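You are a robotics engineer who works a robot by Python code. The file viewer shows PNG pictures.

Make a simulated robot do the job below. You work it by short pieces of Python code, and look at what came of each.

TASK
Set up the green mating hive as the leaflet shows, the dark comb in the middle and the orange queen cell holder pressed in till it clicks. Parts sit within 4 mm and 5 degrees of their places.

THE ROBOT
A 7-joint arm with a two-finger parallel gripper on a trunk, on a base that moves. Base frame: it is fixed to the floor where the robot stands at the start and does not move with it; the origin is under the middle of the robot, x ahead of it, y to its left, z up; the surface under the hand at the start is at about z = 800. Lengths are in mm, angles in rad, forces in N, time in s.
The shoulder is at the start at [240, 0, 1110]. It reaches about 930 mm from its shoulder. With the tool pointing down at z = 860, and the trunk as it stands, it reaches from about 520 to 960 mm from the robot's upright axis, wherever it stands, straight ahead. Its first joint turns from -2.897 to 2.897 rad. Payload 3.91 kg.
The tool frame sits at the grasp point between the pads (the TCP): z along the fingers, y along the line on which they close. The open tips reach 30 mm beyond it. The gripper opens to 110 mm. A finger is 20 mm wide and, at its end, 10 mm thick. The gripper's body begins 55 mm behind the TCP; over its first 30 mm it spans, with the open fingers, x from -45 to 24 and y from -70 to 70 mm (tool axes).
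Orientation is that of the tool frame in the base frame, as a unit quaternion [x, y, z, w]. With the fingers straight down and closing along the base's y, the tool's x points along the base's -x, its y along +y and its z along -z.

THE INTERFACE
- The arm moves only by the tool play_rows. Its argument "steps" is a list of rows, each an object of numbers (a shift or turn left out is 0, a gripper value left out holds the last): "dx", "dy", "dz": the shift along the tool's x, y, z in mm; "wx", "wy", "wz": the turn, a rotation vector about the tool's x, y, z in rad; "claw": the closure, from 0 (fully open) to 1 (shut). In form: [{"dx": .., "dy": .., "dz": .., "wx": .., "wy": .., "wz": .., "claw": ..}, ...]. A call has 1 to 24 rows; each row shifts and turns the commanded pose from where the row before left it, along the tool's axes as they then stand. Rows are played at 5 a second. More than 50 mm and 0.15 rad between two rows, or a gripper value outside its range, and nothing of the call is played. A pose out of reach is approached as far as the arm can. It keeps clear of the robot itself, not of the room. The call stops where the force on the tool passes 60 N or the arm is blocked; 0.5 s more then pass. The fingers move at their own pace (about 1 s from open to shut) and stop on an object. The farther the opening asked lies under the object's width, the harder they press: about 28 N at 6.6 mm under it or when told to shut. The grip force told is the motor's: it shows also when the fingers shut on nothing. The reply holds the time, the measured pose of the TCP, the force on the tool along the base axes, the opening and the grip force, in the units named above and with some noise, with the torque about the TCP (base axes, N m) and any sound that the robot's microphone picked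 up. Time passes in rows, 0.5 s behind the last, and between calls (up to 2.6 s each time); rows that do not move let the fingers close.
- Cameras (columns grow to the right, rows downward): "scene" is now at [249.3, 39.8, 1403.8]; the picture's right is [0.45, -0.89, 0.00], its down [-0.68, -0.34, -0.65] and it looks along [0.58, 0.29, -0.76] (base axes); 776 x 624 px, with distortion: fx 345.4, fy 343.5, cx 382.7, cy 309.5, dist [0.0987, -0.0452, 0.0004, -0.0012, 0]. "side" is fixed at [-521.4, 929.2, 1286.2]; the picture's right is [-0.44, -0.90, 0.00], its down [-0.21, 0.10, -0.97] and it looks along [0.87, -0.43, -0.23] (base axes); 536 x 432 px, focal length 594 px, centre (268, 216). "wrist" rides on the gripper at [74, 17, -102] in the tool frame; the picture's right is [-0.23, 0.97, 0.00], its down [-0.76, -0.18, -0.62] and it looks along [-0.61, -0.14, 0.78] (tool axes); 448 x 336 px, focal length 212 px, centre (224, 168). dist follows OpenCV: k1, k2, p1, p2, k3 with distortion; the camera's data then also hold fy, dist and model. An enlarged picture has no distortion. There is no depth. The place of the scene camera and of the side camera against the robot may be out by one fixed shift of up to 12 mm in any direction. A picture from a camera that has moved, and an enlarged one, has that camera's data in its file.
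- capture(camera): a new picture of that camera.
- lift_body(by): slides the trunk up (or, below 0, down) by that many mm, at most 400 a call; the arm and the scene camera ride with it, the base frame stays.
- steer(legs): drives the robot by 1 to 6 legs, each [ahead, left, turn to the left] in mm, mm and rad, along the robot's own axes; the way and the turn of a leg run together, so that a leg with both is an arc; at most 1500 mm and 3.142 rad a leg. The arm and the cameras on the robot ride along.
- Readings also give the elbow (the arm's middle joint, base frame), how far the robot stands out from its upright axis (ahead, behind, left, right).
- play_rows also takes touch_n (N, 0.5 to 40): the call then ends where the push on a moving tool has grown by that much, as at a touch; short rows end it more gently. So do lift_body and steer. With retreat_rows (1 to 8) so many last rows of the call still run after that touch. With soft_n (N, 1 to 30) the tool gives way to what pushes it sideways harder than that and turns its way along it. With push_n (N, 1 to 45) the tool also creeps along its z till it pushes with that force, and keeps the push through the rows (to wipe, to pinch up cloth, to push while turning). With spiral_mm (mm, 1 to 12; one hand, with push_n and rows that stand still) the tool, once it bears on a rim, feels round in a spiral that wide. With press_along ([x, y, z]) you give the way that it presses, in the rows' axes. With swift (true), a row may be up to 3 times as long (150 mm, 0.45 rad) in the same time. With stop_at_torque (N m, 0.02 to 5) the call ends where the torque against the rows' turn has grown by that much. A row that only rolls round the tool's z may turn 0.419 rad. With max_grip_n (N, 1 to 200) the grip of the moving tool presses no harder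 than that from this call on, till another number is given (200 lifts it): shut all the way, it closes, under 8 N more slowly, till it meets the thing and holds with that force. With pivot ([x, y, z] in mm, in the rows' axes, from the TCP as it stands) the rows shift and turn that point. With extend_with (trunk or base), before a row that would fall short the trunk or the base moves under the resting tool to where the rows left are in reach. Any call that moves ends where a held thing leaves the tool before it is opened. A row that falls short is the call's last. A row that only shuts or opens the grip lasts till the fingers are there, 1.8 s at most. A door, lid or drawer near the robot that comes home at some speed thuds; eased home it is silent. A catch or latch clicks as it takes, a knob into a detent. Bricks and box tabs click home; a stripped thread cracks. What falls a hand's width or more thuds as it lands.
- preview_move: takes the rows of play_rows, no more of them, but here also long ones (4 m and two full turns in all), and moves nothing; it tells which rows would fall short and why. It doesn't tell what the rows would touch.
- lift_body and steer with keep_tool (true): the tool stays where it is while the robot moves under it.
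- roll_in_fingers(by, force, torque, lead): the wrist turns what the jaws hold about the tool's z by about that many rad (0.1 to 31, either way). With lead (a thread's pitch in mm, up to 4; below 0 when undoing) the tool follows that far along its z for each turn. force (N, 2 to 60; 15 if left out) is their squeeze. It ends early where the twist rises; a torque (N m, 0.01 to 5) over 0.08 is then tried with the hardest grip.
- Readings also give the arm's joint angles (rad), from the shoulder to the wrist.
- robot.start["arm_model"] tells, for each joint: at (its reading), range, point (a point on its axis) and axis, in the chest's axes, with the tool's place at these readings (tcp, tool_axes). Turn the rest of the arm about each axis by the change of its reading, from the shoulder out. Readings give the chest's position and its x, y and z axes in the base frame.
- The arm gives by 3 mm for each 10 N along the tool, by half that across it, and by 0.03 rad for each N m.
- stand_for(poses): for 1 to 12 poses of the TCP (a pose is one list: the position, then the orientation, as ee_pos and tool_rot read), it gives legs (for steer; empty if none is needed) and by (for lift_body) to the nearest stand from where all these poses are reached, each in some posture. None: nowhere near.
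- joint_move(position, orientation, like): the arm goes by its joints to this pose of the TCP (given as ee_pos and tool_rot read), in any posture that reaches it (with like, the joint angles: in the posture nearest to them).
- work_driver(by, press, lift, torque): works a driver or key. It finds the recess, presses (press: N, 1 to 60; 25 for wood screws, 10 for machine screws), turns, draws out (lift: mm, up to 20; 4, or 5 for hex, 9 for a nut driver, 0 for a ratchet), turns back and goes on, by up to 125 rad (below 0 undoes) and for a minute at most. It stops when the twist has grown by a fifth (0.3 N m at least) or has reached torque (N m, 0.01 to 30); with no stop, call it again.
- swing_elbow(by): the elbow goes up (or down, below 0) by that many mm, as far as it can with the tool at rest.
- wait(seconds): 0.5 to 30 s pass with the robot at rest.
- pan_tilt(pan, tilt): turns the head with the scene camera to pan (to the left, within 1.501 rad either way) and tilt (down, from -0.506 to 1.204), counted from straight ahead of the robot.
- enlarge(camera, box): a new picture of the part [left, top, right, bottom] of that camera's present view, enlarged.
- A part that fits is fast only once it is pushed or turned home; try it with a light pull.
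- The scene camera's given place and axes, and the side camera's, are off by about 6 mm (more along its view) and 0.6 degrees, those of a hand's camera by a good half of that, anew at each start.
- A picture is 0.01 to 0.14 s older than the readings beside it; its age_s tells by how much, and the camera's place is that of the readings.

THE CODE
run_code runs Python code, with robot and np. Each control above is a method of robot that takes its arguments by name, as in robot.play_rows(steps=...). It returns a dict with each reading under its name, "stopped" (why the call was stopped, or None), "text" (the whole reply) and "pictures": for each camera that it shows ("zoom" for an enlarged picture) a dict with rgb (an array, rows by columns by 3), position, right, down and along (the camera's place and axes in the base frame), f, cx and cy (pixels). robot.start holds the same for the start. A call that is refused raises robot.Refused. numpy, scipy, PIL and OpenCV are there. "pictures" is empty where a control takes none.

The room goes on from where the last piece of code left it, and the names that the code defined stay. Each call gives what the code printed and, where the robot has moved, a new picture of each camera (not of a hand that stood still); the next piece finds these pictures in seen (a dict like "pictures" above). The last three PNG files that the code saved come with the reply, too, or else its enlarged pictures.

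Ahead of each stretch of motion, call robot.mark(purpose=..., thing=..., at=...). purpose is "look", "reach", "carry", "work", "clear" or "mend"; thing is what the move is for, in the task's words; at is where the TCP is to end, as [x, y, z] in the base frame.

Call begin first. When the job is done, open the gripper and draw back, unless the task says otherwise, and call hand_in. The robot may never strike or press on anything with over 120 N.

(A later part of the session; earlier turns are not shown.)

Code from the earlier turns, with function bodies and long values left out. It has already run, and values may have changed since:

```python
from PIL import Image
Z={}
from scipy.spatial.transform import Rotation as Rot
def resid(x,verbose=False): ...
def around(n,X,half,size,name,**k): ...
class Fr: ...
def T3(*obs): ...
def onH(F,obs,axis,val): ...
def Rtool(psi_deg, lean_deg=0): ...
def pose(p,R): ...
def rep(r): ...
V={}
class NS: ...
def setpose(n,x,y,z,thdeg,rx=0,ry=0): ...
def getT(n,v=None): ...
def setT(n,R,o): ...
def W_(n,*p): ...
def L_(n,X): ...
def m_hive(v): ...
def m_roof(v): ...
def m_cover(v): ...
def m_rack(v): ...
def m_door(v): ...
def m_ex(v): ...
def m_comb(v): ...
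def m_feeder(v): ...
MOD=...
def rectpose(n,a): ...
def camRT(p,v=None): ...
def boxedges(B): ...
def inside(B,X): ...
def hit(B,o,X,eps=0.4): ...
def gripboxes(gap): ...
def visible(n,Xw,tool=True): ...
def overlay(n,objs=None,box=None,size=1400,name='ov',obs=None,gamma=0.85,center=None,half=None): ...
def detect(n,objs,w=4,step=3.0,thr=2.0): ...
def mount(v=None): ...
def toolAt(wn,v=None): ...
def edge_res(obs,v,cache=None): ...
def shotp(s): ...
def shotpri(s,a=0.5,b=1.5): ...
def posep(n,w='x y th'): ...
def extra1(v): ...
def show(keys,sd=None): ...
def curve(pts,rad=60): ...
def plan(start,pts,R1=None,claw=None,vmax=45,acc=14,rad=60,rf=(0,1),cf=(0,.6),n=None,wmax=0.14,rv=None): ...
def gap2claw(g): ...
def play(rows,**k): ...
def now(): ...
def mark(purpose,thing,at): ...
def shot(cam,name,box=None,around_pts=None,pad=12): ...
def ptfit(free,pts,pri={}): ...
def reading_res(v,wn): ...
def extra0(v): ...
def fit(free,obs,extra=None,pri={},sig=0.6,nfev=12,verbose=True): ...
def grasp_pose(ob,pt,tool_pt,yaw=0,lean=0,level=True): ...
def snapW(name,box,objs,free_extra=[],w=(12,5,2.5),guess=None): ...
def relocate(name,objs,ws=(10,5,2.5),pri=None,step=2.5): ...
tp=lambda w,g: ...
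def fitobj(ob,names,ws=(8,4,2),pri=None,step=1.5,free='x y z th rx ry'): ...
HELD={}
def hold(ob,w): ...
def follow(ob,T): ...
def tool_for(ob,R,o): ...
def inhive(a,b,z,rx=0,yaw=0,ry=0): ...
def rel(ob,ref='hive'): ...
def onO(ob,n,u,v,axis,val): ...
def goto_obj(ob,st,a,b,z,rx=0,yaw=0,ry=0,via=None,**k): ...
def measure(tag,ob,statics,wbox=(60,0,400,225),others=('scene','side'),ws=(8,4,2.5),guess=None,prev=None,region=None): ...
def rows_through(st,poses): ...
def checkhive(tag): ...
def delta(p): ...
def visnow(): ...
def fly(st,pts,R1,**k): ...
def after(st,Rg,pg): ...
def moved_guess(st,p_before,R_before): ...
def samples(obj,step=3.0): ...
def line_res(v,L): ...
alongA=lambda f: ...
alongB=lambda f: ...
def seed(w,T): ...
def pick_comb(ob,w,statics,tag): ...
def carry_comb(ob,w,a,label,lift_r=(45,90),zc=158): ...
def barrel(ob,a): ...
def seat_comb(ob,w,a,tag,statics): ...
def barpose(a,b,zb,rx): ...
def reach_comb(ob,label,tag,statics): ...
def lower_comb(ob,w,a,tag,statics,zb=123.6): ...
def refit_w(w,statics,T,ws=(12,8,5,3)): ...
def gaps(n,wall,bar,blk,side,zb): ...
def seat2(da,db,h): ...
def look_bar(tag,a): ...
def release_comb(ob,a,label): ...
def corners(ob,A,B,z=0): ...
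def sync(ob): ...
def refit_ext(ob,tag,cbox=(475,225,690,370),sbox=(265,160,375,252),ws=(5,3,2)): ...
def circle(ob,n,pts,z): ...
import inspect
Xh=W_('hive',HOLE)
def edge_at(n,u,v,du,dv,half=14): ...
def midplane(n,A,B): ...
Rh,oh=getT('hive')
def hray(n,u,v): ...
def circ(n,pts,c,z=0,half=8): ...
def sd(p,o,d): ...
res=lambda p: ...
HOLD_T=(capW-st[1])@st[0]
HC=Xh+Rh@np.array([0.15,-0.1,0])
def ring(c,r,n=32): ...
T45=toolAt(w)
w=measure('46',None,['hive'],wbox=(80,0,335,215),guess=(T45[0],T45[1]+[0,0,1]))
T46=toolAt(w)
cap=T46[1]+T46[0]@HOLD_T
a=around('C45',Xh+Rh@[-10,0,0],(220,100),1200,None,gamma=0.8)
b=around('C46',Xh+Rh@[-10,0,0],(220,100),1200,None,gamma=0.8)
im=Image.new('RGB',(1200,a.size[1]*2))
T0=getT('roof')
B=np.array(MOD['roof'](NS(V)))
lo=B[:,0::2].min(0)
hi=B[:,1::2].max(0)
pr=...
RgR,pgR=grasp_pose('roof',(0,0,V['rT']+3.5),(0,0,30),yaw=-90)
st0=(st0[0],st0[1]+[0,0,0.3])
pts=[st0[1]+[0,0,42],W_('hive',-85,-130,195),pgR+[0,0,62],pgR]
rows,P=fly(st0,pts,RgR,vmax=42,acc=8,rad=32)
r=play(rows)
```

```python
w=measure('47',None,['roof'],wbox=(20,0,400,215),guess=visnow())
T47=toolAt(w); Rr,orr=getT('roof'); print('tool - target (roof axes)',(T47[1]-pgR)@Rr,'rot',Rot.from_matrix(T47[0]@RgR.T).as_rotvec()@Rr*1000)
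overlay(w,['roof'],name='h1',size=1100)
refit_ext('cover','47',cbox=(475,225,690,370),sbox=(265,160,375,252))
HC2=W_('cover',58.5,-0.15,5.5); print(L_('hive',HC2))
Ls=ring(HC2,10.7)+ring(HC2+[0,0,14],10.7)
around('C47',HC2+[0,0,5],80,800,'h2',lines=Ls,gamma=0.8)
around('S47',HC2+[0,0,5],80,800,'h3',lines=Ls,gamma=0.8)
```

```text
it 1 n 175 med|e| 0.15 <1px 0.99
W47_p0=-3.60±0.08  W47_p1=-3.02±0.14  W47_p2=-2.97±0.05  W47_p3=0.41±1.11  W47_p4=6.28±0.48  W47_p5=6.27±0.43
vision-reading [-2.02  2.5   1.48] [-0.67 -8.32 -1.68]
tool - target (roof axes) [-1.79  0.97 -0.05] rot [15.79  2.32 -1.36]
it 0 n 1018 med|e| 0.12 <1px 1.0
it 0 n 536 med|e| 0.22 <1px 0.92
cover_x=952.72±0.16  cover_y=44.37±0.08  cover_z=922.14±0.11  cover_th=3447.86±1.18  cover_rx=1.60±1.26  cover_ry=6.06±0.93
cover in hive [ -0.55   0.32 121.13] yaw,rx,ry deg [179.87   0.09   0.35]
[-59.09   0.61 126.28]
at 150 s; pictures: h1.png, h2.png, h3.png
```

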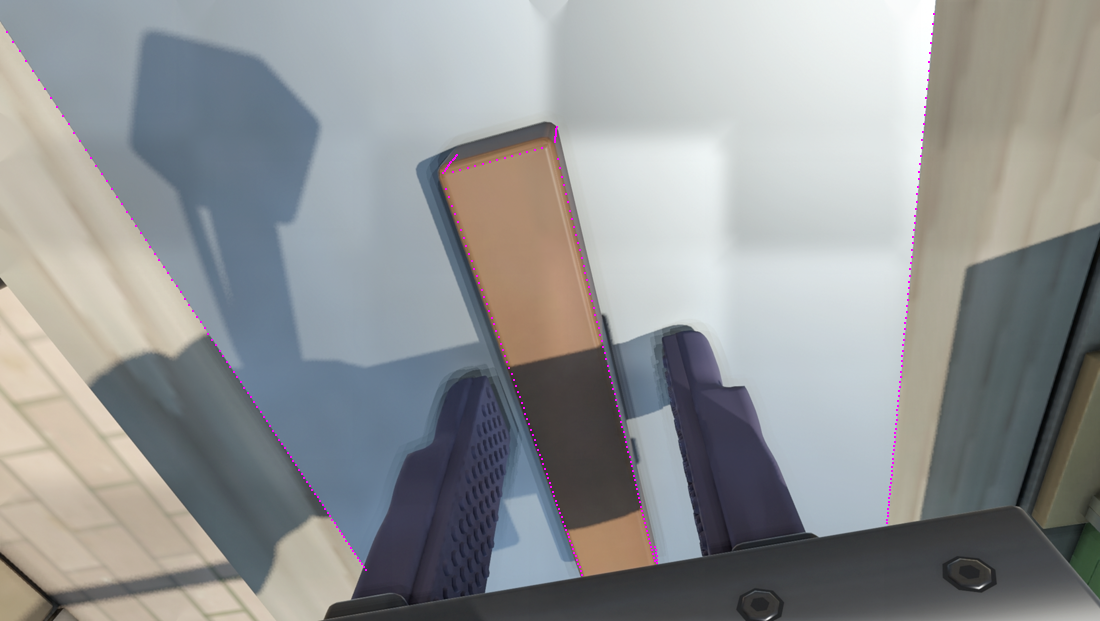

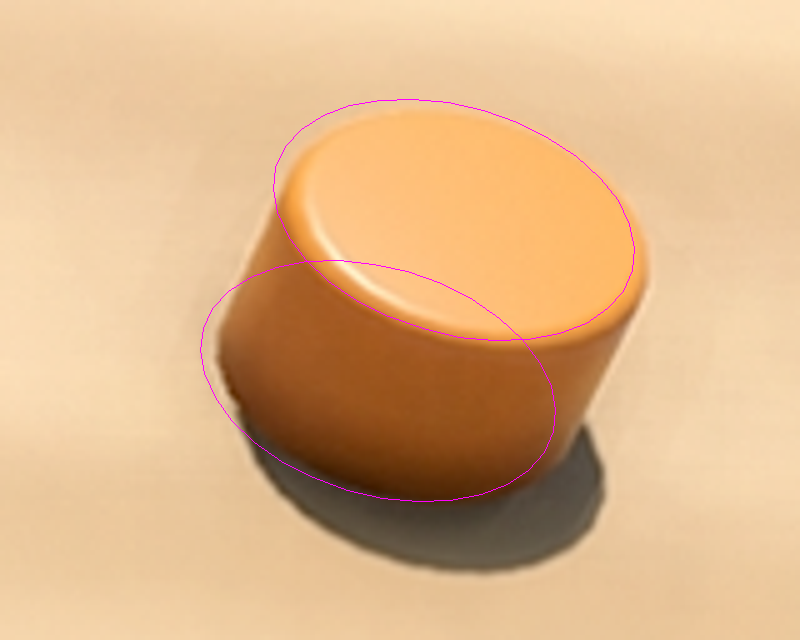

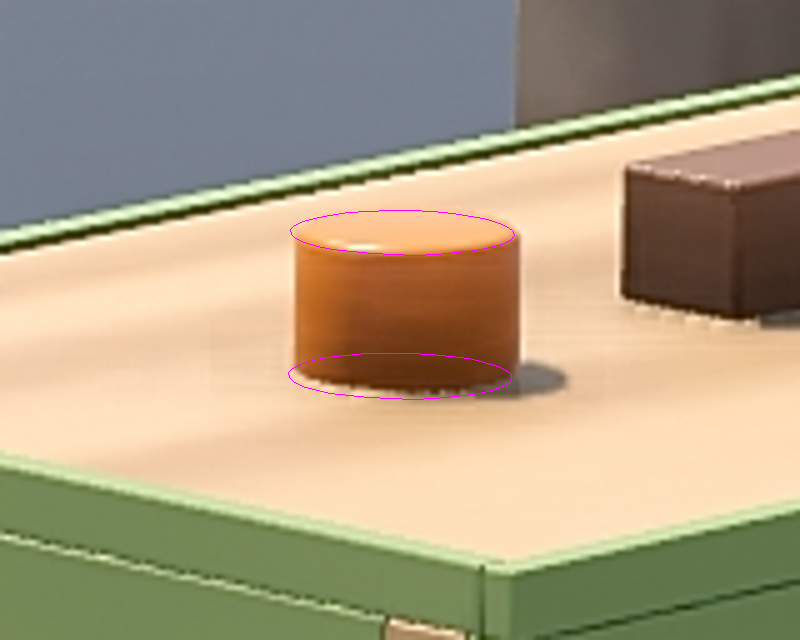

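```python
Rc=Rot.from_rotvec(Rr@np.array([-0.013,-0.001,0.001])).as_matrix()@T47[0]
pc=T47[1]+Rr@np.array([1.4,-0.7,0])
rows=rows_through(T47,[(Rc,pc)]); rows[0]['claw']=gap2claw(26)
r=play(rows+[{'claw':1.0}])
```

```text
stop: None | pos [685.3, 74.1, 867.8] rot [0.577, 0.817, -0.002, -0.002] F [1.0, 0.1, 0.1] T [-0.02, 0.06, 0.0] gap 21.8 gf 27.8
    {'clock': 151.2, 'joint angles': [1.33, 1.58, -1.703, 2.431, -1.662, 1.482, -0.812], 'elbow': [491.5, -230.9, 1108.8], "joints allow a turn about the tool's z of": [3.84, -2.094], 'trunk travel left (down, up)': [-625.0, 58.0], 'robot x, y, heading': [135.5, 110.1, 0.003], 'chest position': [275.3, 112.4, 1111.4]}
at 151 s; pictures: scene, wrist, side
```

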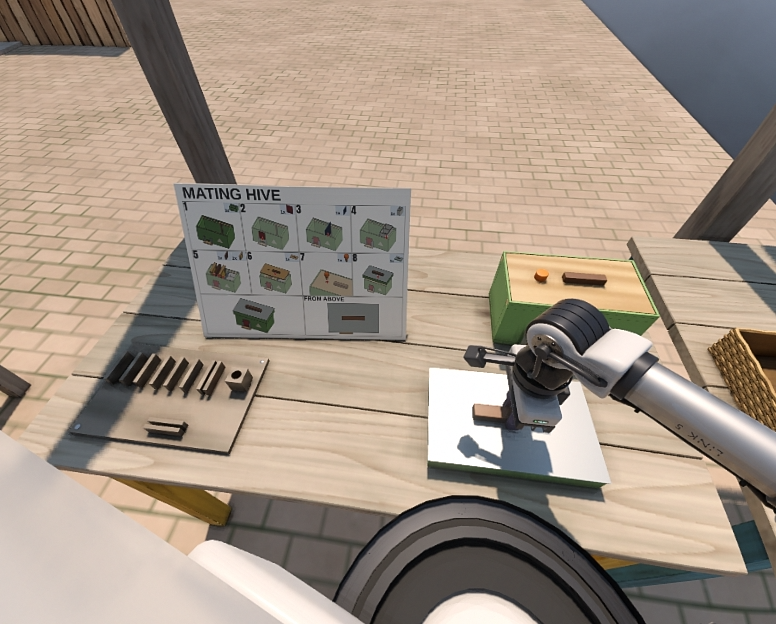

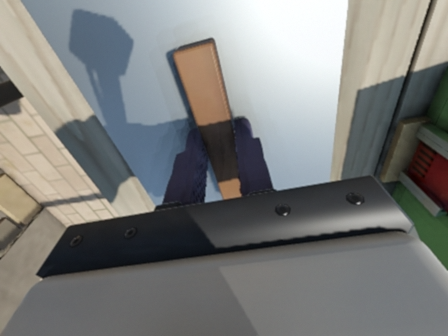

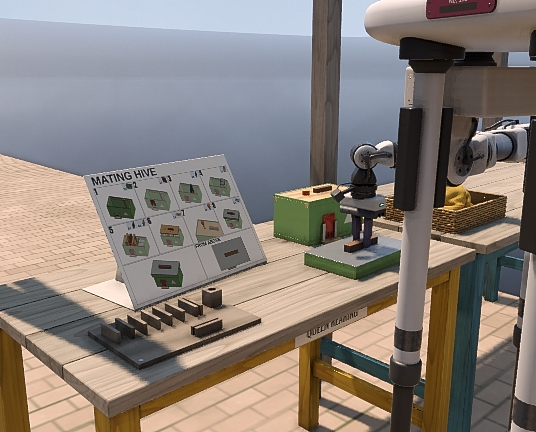

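```python
refit_ext('roof','48',cbox=(415,240,690,500),sbox=(265,170,410,290),ws=(4,2.5))
w=measure('48',None,['roof'],wbox=(20,0,400,215),guess=(Rc,pc))
T48=toolAt(w); print(hold('roof',w))
Rt_,pt_=tool_for('roof',*inhive(0,0,152)); print(Rt_,pt_)
st=T48
pts=[st[1]+[0,0,55],tool_for('roof',*inhive(-88,-190,158))[1],pt_]
rows,P=fly(st,pts,Rt_,vmax=34,acc=7,rad=45,rf=(0.15,0.9))
Rh,oh=getT('hive')
print(len(rows)); print(np.array([L_('hive',p+Rt_@HELD['roof'][1]) for p in P]).round(1))
print(robot.preview_move(steps=rows)['text'][:400])
shot('scene','Lf',[225,245,410,340]); Image.fromarray(Z['Lf']['rgb']).save('h1.png')
```

```text
it 0 n 999 med|e| 0.13 <1px 1.0
it 1 n 1930 med|e| 0.31 <1px 0.9
roof_x=684.72±0.05  roof_y=76.62±0.03  roof_z=800.98±0.05  roof_th=343.66±0.34  roof_rx=0.23±0.78  roof_ry=-0.23±0.48
roof in hive [-112.68 -245.23   -0.02] yaw,rx,ry deg [ 2.01  0.01 -0.01]
it 1 n 167 med|e| 0.12 <1px 0.95
W48_p0=-2.71±0.08  W48_p1=-2.57±0.14  W48_p2=-3.53±0.05  W48_p3=1.53±1.05  W48_p4=6.91±0.51  W48_p5=7.90±0.63
vision-reading [-1.14  2.26  1.26] [ 2.27 -8.51  0.15]
(array([[-1.,  0.,  0.],
       [ 0.,  1.,  0.],
       [-0.,  0., -1.]]), array([ 0.04,  0.39, 68.08]))
[[-0.3   0.95  0.  ]
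 [ 0.95  0.3   0.  ]
 [ 0.    0.   -1.  ]] [ 952.05   43.49 1021.09]
16
[[-112.7 -245.2    4.1]
 [-112.6 -245.2   15. ]
 [-112.1 -243.9   32.7]
 [-110.  -239.2   56.8]
 [-105.1 -228.4   85.9]
 [ -98.3 -213.2  114.7]
 [ -89.9 -194.6  140.7]
 [ -77.6 -167.7  155. ]
 [ -63.7 -137.7  156.3]
 [ -49.7 -107.6  155.4]
 [ -35.7  -77.5  154.4]
 [ -22.7  -49.5  153.6]
 [ -12.7  -27.8  152.9]
 [  -5.5  -12.3  152.4]
 [  -1.2   -3.   152.1]
 [   0.3    0.1  152. ]]
every row is in reach
at 151 s; pictures: scene, wrist, side, h1.png
```

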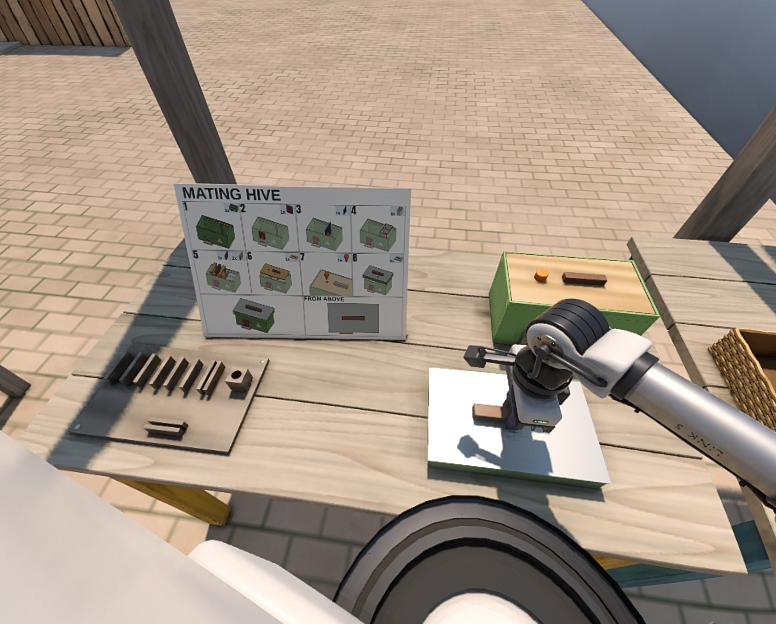

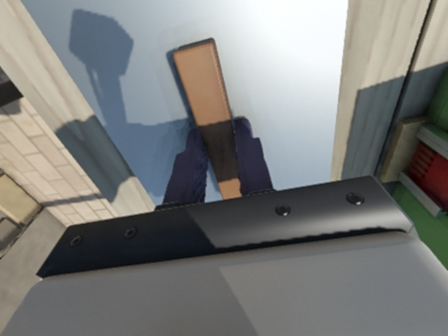

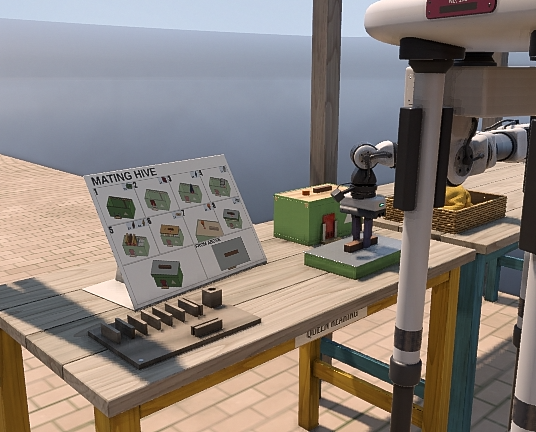

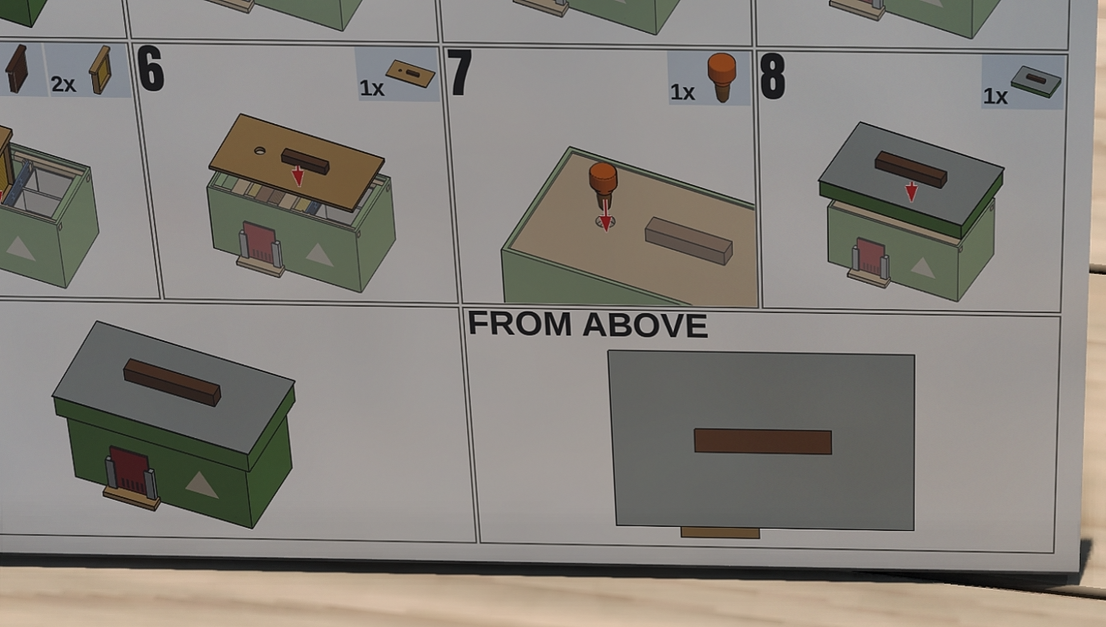

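```python
mark('carry','roof',tool_for('roof',*inhive(0,0,115))[1])
r=play(rows)
after(st,Rt_,pt_)
```

```text
stop: None | pos [956.7, 41.3, 1017.3] rot [0.589, 0.808, -0.002, -0.003] F [0.9, 0.4, -3.4] T [0.02, 0.01, 0.01] gap 21.8 gf 27.7
    {'clock': 154.9, 'joint angles': [0.826, 1.751, -1.485, 1.393, -1.403, 1.691, -1.299], 'elbow': [637.4, -125.7, 1175.8], "joints allow a turn about the tool's z of": [4.363, -1.571], 'trunk travel left (down, up)': [-625.0, 58.0], 'robot x, y, heading': [135.5, 110.1, 0.003], 'chest position': [276.6, 111.7, 1108.1]}
arrived - target [ 2.79  0.72 -3.49] rot [-1.03  9.9   4.93] implied yaw err mrad 3.9
at 155 s; pictures: scene, wrist, side
```

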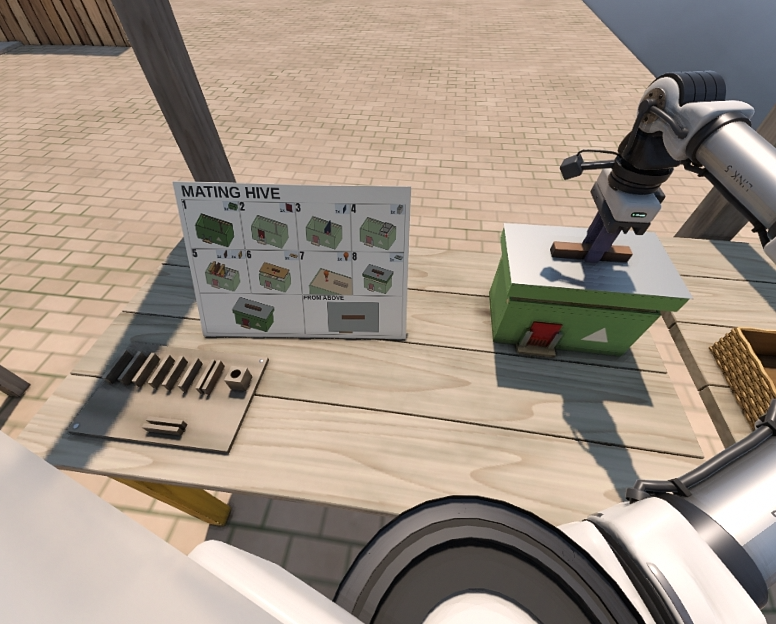

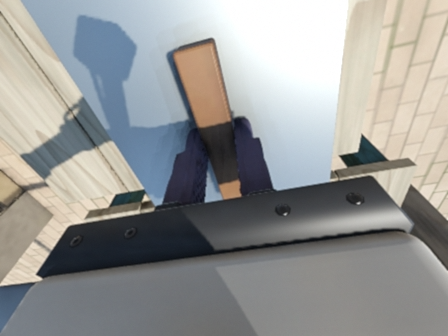

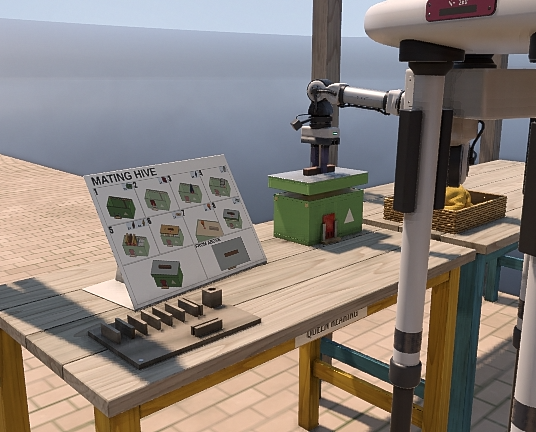

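```python
follow('roof',visnow())
def fit_roof(tag,ws=(8,5,3,2)):
    shot('scene','C'+tag,[475,210,705,372]); shot('side','S'+tag,[258,155,378,252])
    for w_ in (4,2): fit(shotp('C'+tag),detect('C'+tag,['hive'],w=w_),pri=shotpri('C'+tag,1,.7),verbose=w_<3)
    fitobj('roof',['C'+tag,'S'+tag],ws=ws); rel('roof')
fit_roof('49')
overlay('C49',['roof','hive'],name='h1',size=1300); overlay('S49',['roof','hive'],name='h2',size=1300)
```

```text
it 1 n 1240 med|e| 0.12 <1px 0.98
it 1 n 2086 med|e| 0.42 <1px 0.94
roof_x=952.58±0.09  roof_y=45.54±0.04  roof_z=948.68±0.06  roof_th=311.22±0.48  roof_rx=-2.28±0.66  roof_ry=3.06±0.40
roof in hive [ -1.71   0.54 147.67] yaw,rx,ry deg [ 0.15 -0.13  0.18]
at 155 s; pictures: h1.png, h2.png
```

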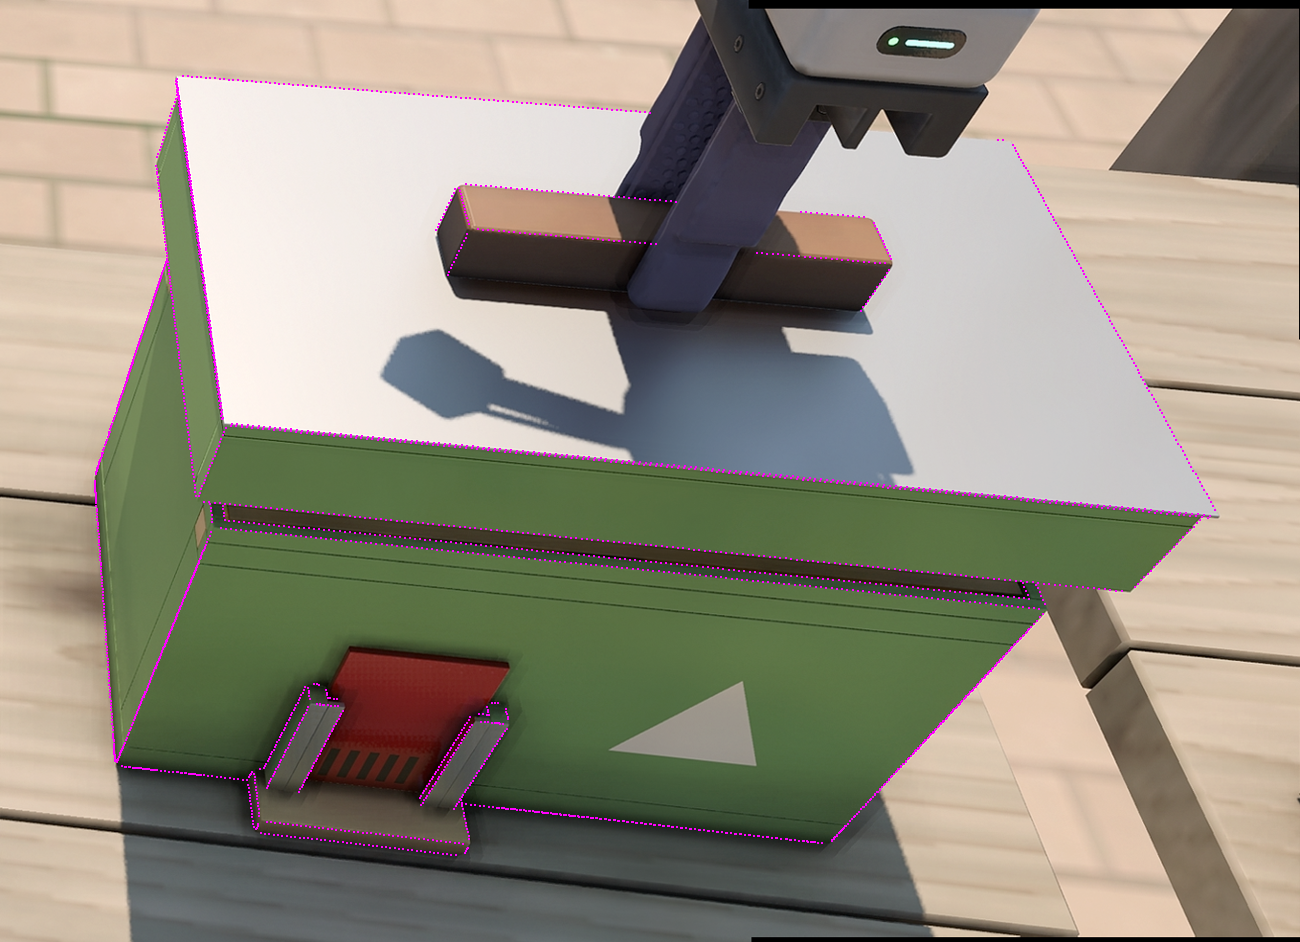

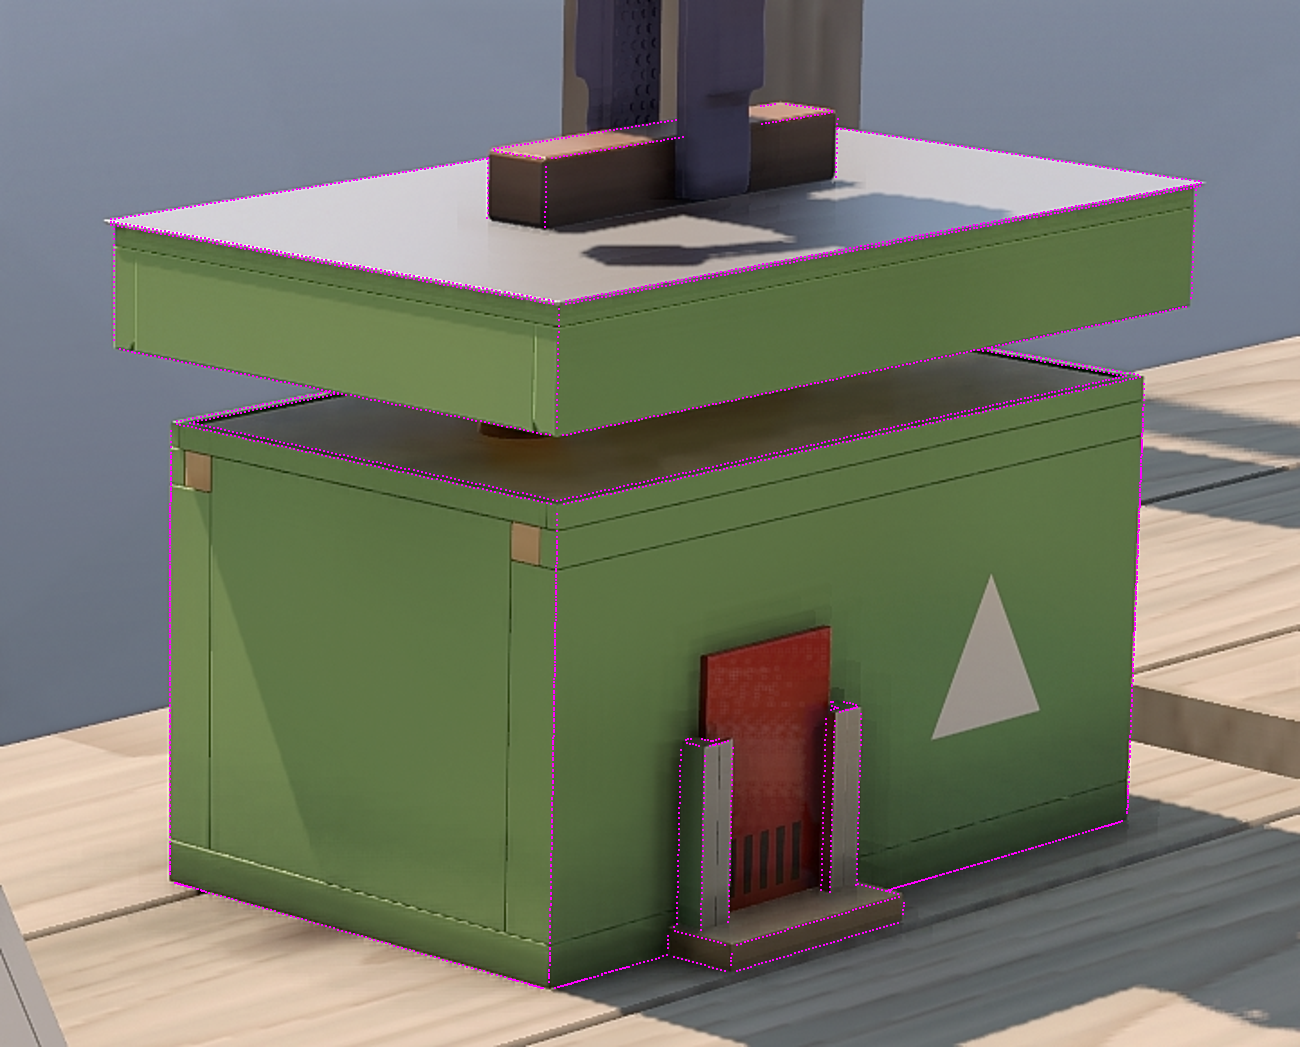

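```python
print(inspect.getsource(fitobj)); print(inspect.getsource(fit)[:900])
Vb=dict(V)
ks=['roof_'+k for k in ('x','y','z','th','rx','ry')]+['rA','rB','rT','rAi','rBi','rhA','rhB','rhT']
for w_ in (3,2):
    ob=[]
    for n in ('C49','S49'): ob+=detect(n,['roof'],w=w_)
    fit(ks,ob,verbose=w_<3)
rel('roof')
c0=W_('roof',-129.4,-76,8); around('S49',c0,60,900,'h1'); c1=W_('roof',-129.4,76,8); around('S49',c1,60,900,'h2')
```

```text
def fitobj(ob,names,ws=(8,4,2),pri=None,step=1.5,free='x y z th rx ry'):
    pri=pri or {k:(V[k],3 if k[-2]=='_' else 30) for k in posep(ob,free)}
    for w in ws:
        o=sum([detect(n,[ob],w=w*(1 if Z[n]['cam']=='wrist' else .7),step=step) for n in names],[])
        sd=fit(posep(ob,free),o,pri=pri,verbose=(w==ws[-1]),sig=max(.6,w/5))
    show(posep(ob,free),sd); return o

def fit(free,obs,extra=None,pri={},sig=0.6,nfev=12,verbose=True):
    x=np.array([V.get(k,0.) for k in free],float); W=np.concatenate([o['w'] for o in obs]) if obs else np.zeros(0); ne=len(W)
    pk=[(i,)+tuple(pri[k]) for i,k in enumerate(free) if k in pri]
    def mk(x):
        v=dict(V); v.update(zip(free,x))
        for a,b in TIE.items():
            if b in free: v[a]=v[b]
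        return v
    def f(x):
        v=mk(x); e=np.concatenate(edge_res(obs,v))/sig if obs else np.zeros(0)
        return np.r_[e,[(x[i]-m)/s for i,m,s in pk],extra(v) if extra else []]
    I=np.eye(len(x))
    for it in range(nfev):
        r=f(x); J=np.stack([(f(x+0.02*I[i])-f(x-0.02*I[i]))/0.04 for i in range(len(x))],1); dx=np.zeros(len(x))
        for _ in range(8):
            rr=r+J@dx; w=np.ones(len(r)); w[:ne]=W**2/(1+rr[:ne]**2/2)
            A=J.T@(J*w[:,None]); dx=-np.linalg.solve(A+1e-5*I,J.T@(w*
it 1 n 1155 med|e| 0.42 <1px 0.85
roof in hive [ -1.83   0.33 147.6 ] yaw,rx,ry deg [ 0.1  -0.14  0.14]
at 155 s; pictures: h1.png, h2.png
```

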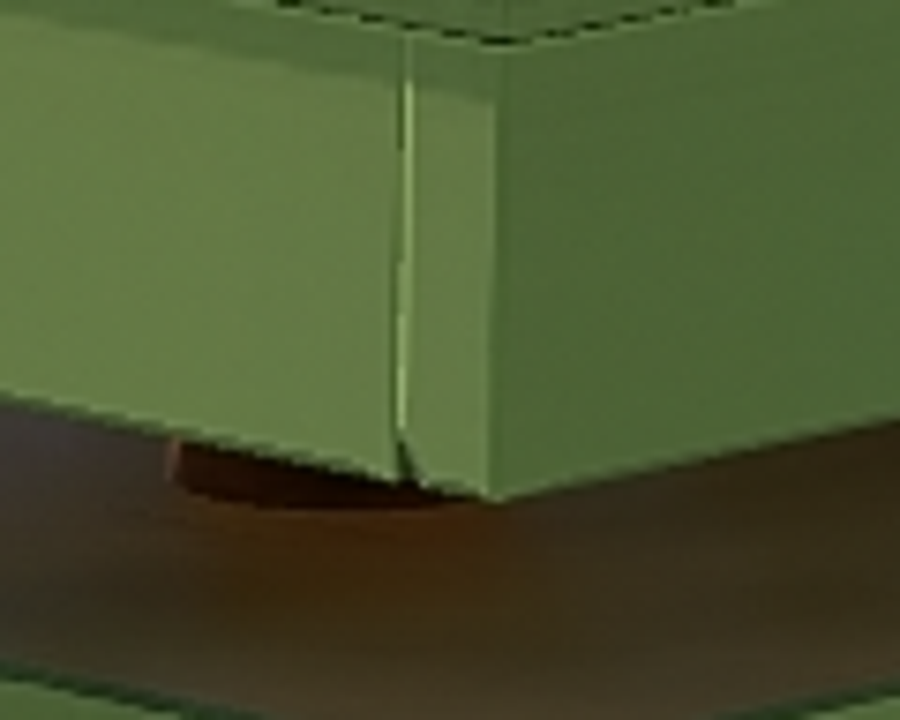

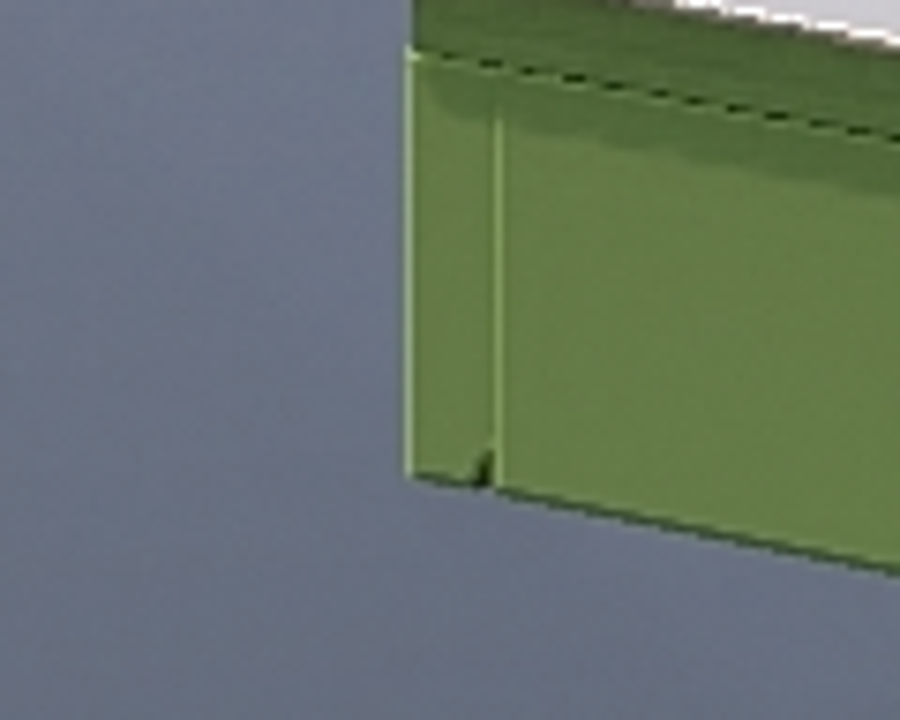

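```python
st=sync('roof')
Rz_,pz_=tool_for('roof',*inhive(0.0,0.0,147.6))
zs=np.cumsum([1.5,3.5,4.5,4,3,2.5]+[2.0]*11)
rvf=Rot.from_matrix(Rz_@st[0].T).as_rotvec(); dxy=pz_-st[1]; dxy[2]=0
poses=[]
for k,z in enumerate(zs):
    u=min(1,(k+1)/2.5); poses.append((Rot.from_rotvec(rvf*u).as_matrix()@st[0],st[1]+dxy*u-[0,0,z]))
print(rvf@Rh*1000,dxy@Rh,147.6-zs)
r=play(rows_through(st,poses),touch_n=4)
```

```text
[ 2.5  -2.43 -1.68] [ 1.66 -0.5   0.  ] [146.1 142.6 138.1 134.1 131.1 128.6 126.6 124.6 122.6 120.6 118.6 116.6 114.6 112.6 110.6 108.6 106.6]
stop: stopped in row 15: the force on the tool changed by as much as was asked; the commanded pose now lies on the row's line, as far along as the tool got | pos [956.0, 37.8, 985.3] rot [0.59, 0.808, -0.001, -0.003] F [0.0, 0.6, -1.2] T [-0.06, -0.06, 0.03] gap 21.8 gf 28.8
    {'clock': 158.5, 'joint angles': [0.84, 1.71, -1.518, 1.421, -1.438, 1.648, -1.293], 'elbow': [638.8, -131.4, 1160.6], "joints allow a turn about the tool's z of": [4.363, -1.571], 'trunk travel left (down, up)': [-623.0, 59.0], 'robot x, y, heading': [135.4, 110.1, 0.003], 'chest position': [276.5, 111.8, 1108.1], 'stopped in row 15': "the force on the tool changed by as much as was asked; the commanded pose now lies on the row's line, as far along as the tool got"}
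at 158 s; pictures: scene, wrist, side
```

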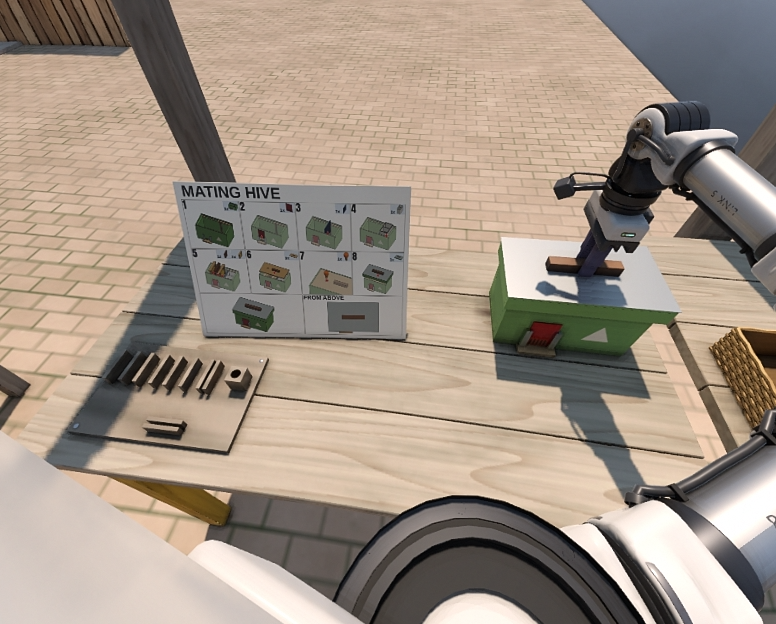

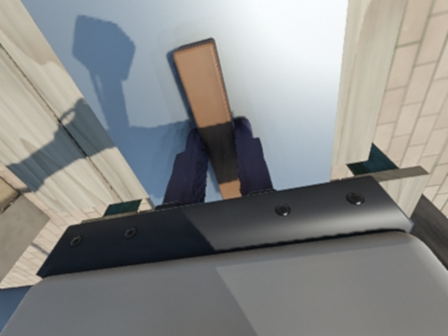

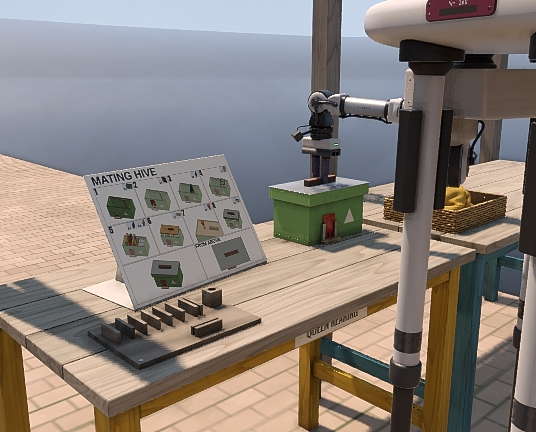

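```python
setT('roof',*inhive(0,0,115.6))
fit_roof('50',ws=(5,3,2))
overlay('C50',['roof','hive'],name='h1',size=1300); overlay('S50',['roof','hive'],name='h2',size=1300)
```

```text
it 0 n 965 med|e| 0.09 <1px 0.98
it 1 n 2004 med|e| 0.41 <1px 0.86
roof_x=951.20±0.09  roof_y=43.10±0.05  roof_z=917.35±0.06  roof_th=308.17±0.61  roof_rx=-1.44±0.67  roof_ry=-1.98±0.46
roof in hive [  0.19  -1.51 116.34] yaw,rx,ry deg [-0.02 -0.08 -0.11]
at 158 s; pictures: h1.png, h2.png
```

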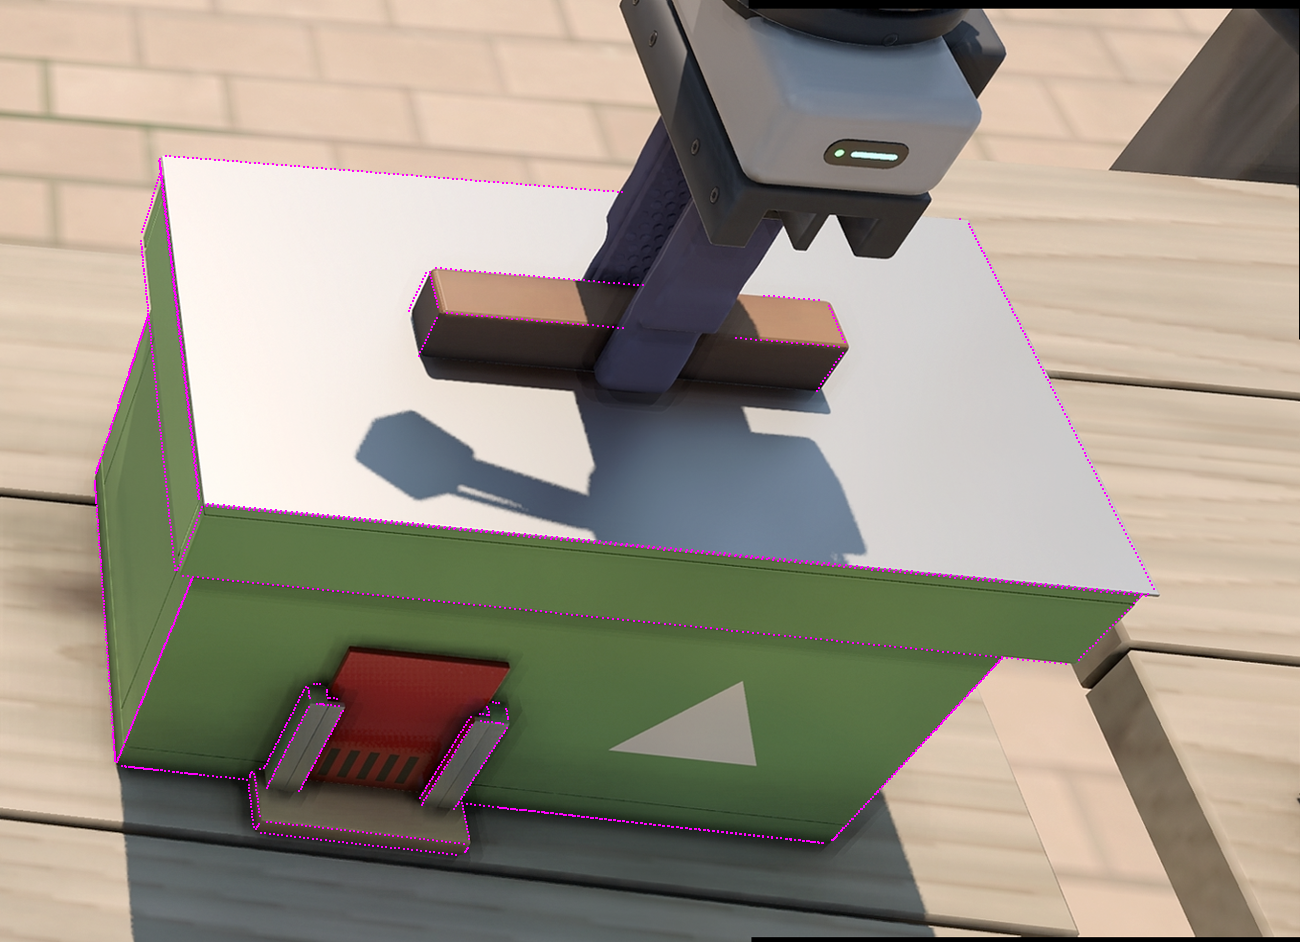

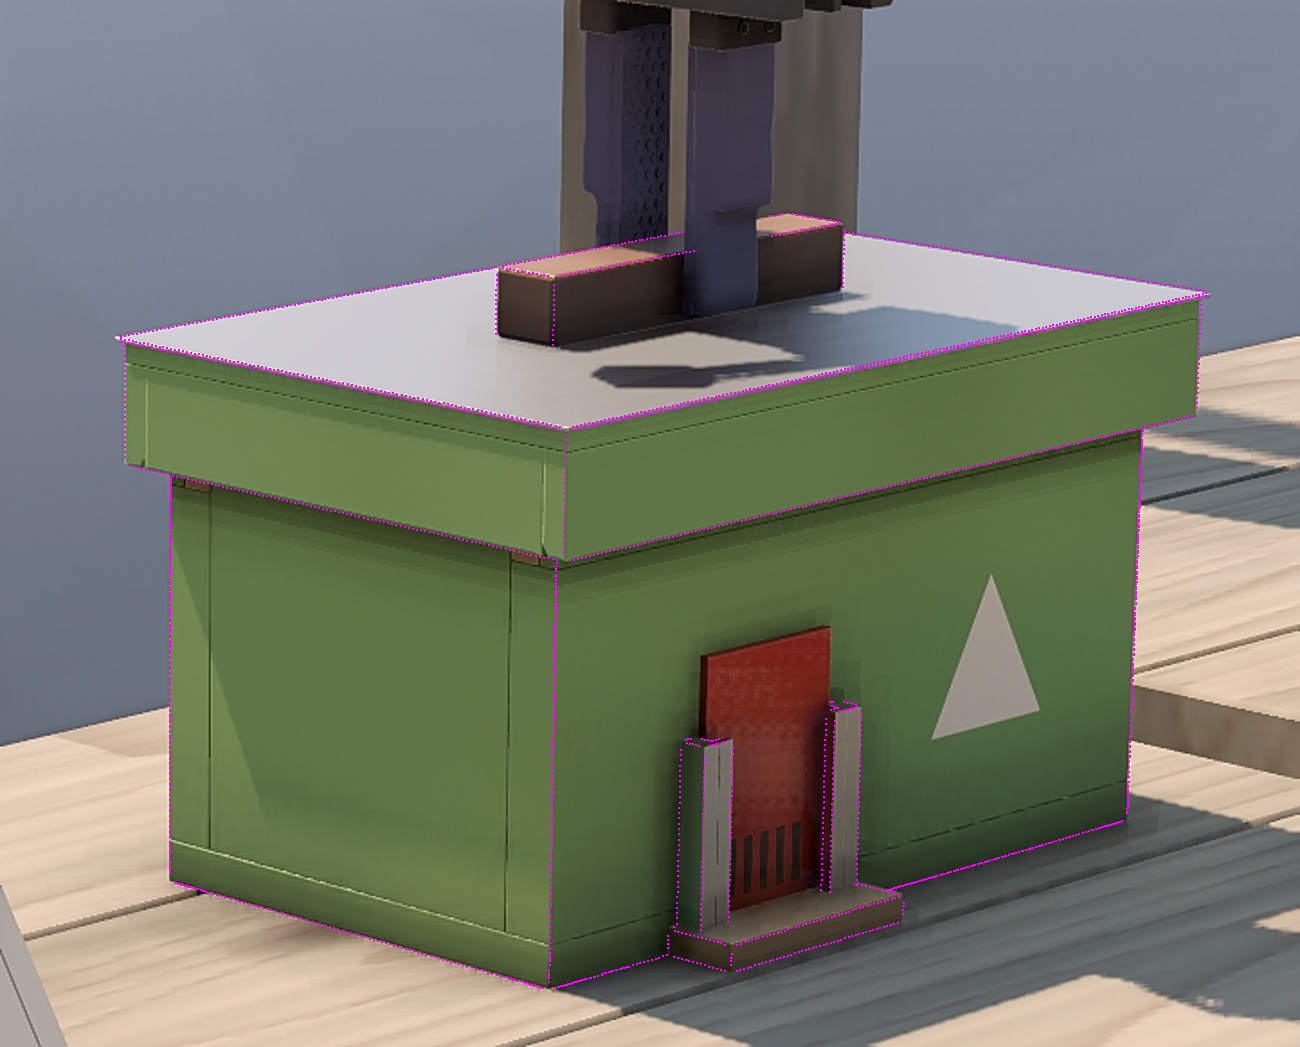

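```python
st=sync('roof')
s1=(st[0],st[1]+Rh@[0,0.6,-0.8])
pe=s1[1]+Rh@[0,-70,125]
mark('clear','roof',pe)
rows0=rows_through(st,[s1])+[{'claw':gap2claw(44)}]
rows,P=plan(s1,[s1[1]+[0,0,55],pe],None,claw=0.0,cf=(0.1,0.6),vmax=34,acc=9,rad=30)
print(np.array([L_('hive',p) for p in P]).round(1))
r=play(rows0+rows)
HELD.pop('roof',None)
```

```text
[[  0.5  -1.  188.1]
 [  0.5  -1.  200.1]
 [  0.5  -1.7 219.5]
 [  0.5 -10.4 244.8]
 [  0.5 -28.6 266.3]
 [  0.5 -47.1 284.8]
 [  0.5 -60.4 298. ]
 [  0.5 -68.3 306. ]
 [  0.5 -71.  308.6]]
stop: None | pos [888.7, 17.8, 1109.6] rot [0.59, 0.808, -0.001, -0.002] F [0.1, 0.1, -0.3] T [-0.02, 0.0, 0.01] gap 109.8 gf 0.1
    {'clock': 161.3, 'joint angles': [1.002, 1.869, -1.333, 1.557, -1.265, 1.805, -1.255], 'elbow': [589.1, -154.8, 1221.0], "joints allow a turn about the tool's z of": [4.363, -1.745], 'trunk travel left (down, up)': [-623.0, 59.0], 'robot x, y, heading': [135.5, 110.2, 0.003], 'chest position': [276.3, 111.8, 1108.2]}
at 161 s; pictures: scene, wrist, side
```

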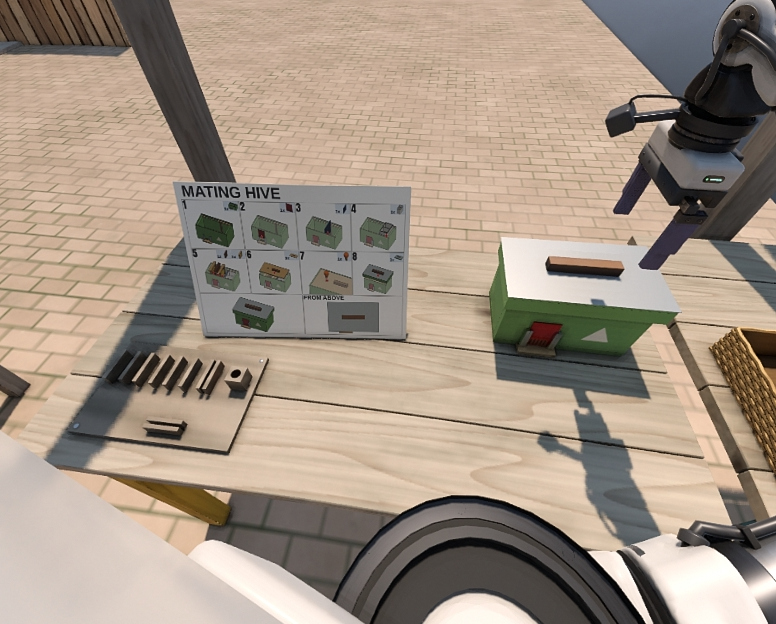

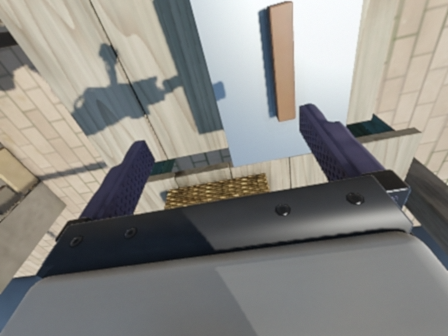

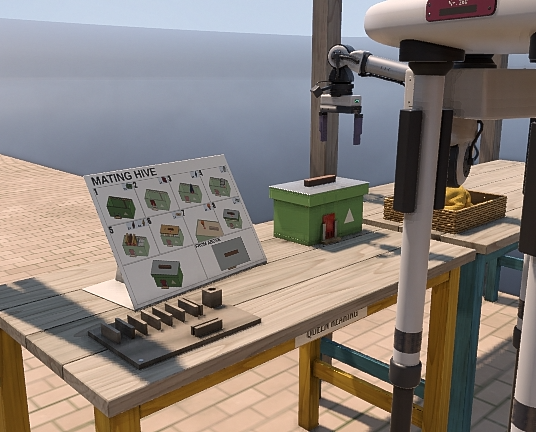

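```python
fit_roof('51',ws=(5,3,2))
fitobj('door',['C51','S51'],ws=(3,2)); rel('door')
for ob in ('ex','feeder','l1','dark','l2','cover'): rel(ob)
shot('scene','Lf',[170,175,415,345])
a=Image.fromarray(Z['Lf']['rgb']); b=Image.fromarray(Z['C51']['rgb']); a.save('h1.png'); b.save('h2.png')
s0=robot.start['pictures']['side']['rgb']; s1_=seen['side']['rgb']
Image.fromarray(np.concatenate([s0,s1_],1)).resize((1608,648),Image.BICUBIC).save('h3.png')
```

```text
it 0 n 957 med|e| 0.1 <1px 0.98
it 1 n 2563 med|e| 0.47 <1px 0.82
roof_x=952.15±0.09  roof_y=42.40±0.04  roof_z=916.96±0.06  roof_th=309.58±0.48  roof_rx=-0.70±0.69  roof_ry=0.24±0.41
roof in hive [  1.14  -0.82 115.96] yaw,rx,ry deg [ 0.06 -0.04  0.01]
it 1 n 264 med|e| 0.32 <1px 0.99
door_x=872.06±0.20  door_y=60.06±0.29  door_z=808.78±0.13  door_th=314.49±3.23  door_rx=3.98±2.11  door_ry=2.66±4.78
door in hive [-40.01 -71.77   7.77] yaw,rx,ry deg [0.34 0.23 0.15]
ex in hive [30.38  0.   11.8 ] yaw,rx,ry deg [-0.04  0.04 -0.03]
feeder in hive [72.35 -0.28 11.47] yaw,rx,ry deg [-0.08 -0.08 -0.08]
l1 in hive [-77.     0.34  19.21] yaw,rx,ry deg [ 0.16 -0.09 -0.42]
dark in hive [-38.97   0.83  18.74] yaw,rx,ry deg [0.28 0.05 0.03]
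l2 in hive [-2.36 -0.05 19.48] yaw,rx,ry deg [0.13 0.15 0.24]
cover in hive [ -0.55   0.32 121.13] yaw,rx,ry deg [179.87   0.09   0.35]
at 161 s; pictures: h1.png, h2.png, h3.png
```

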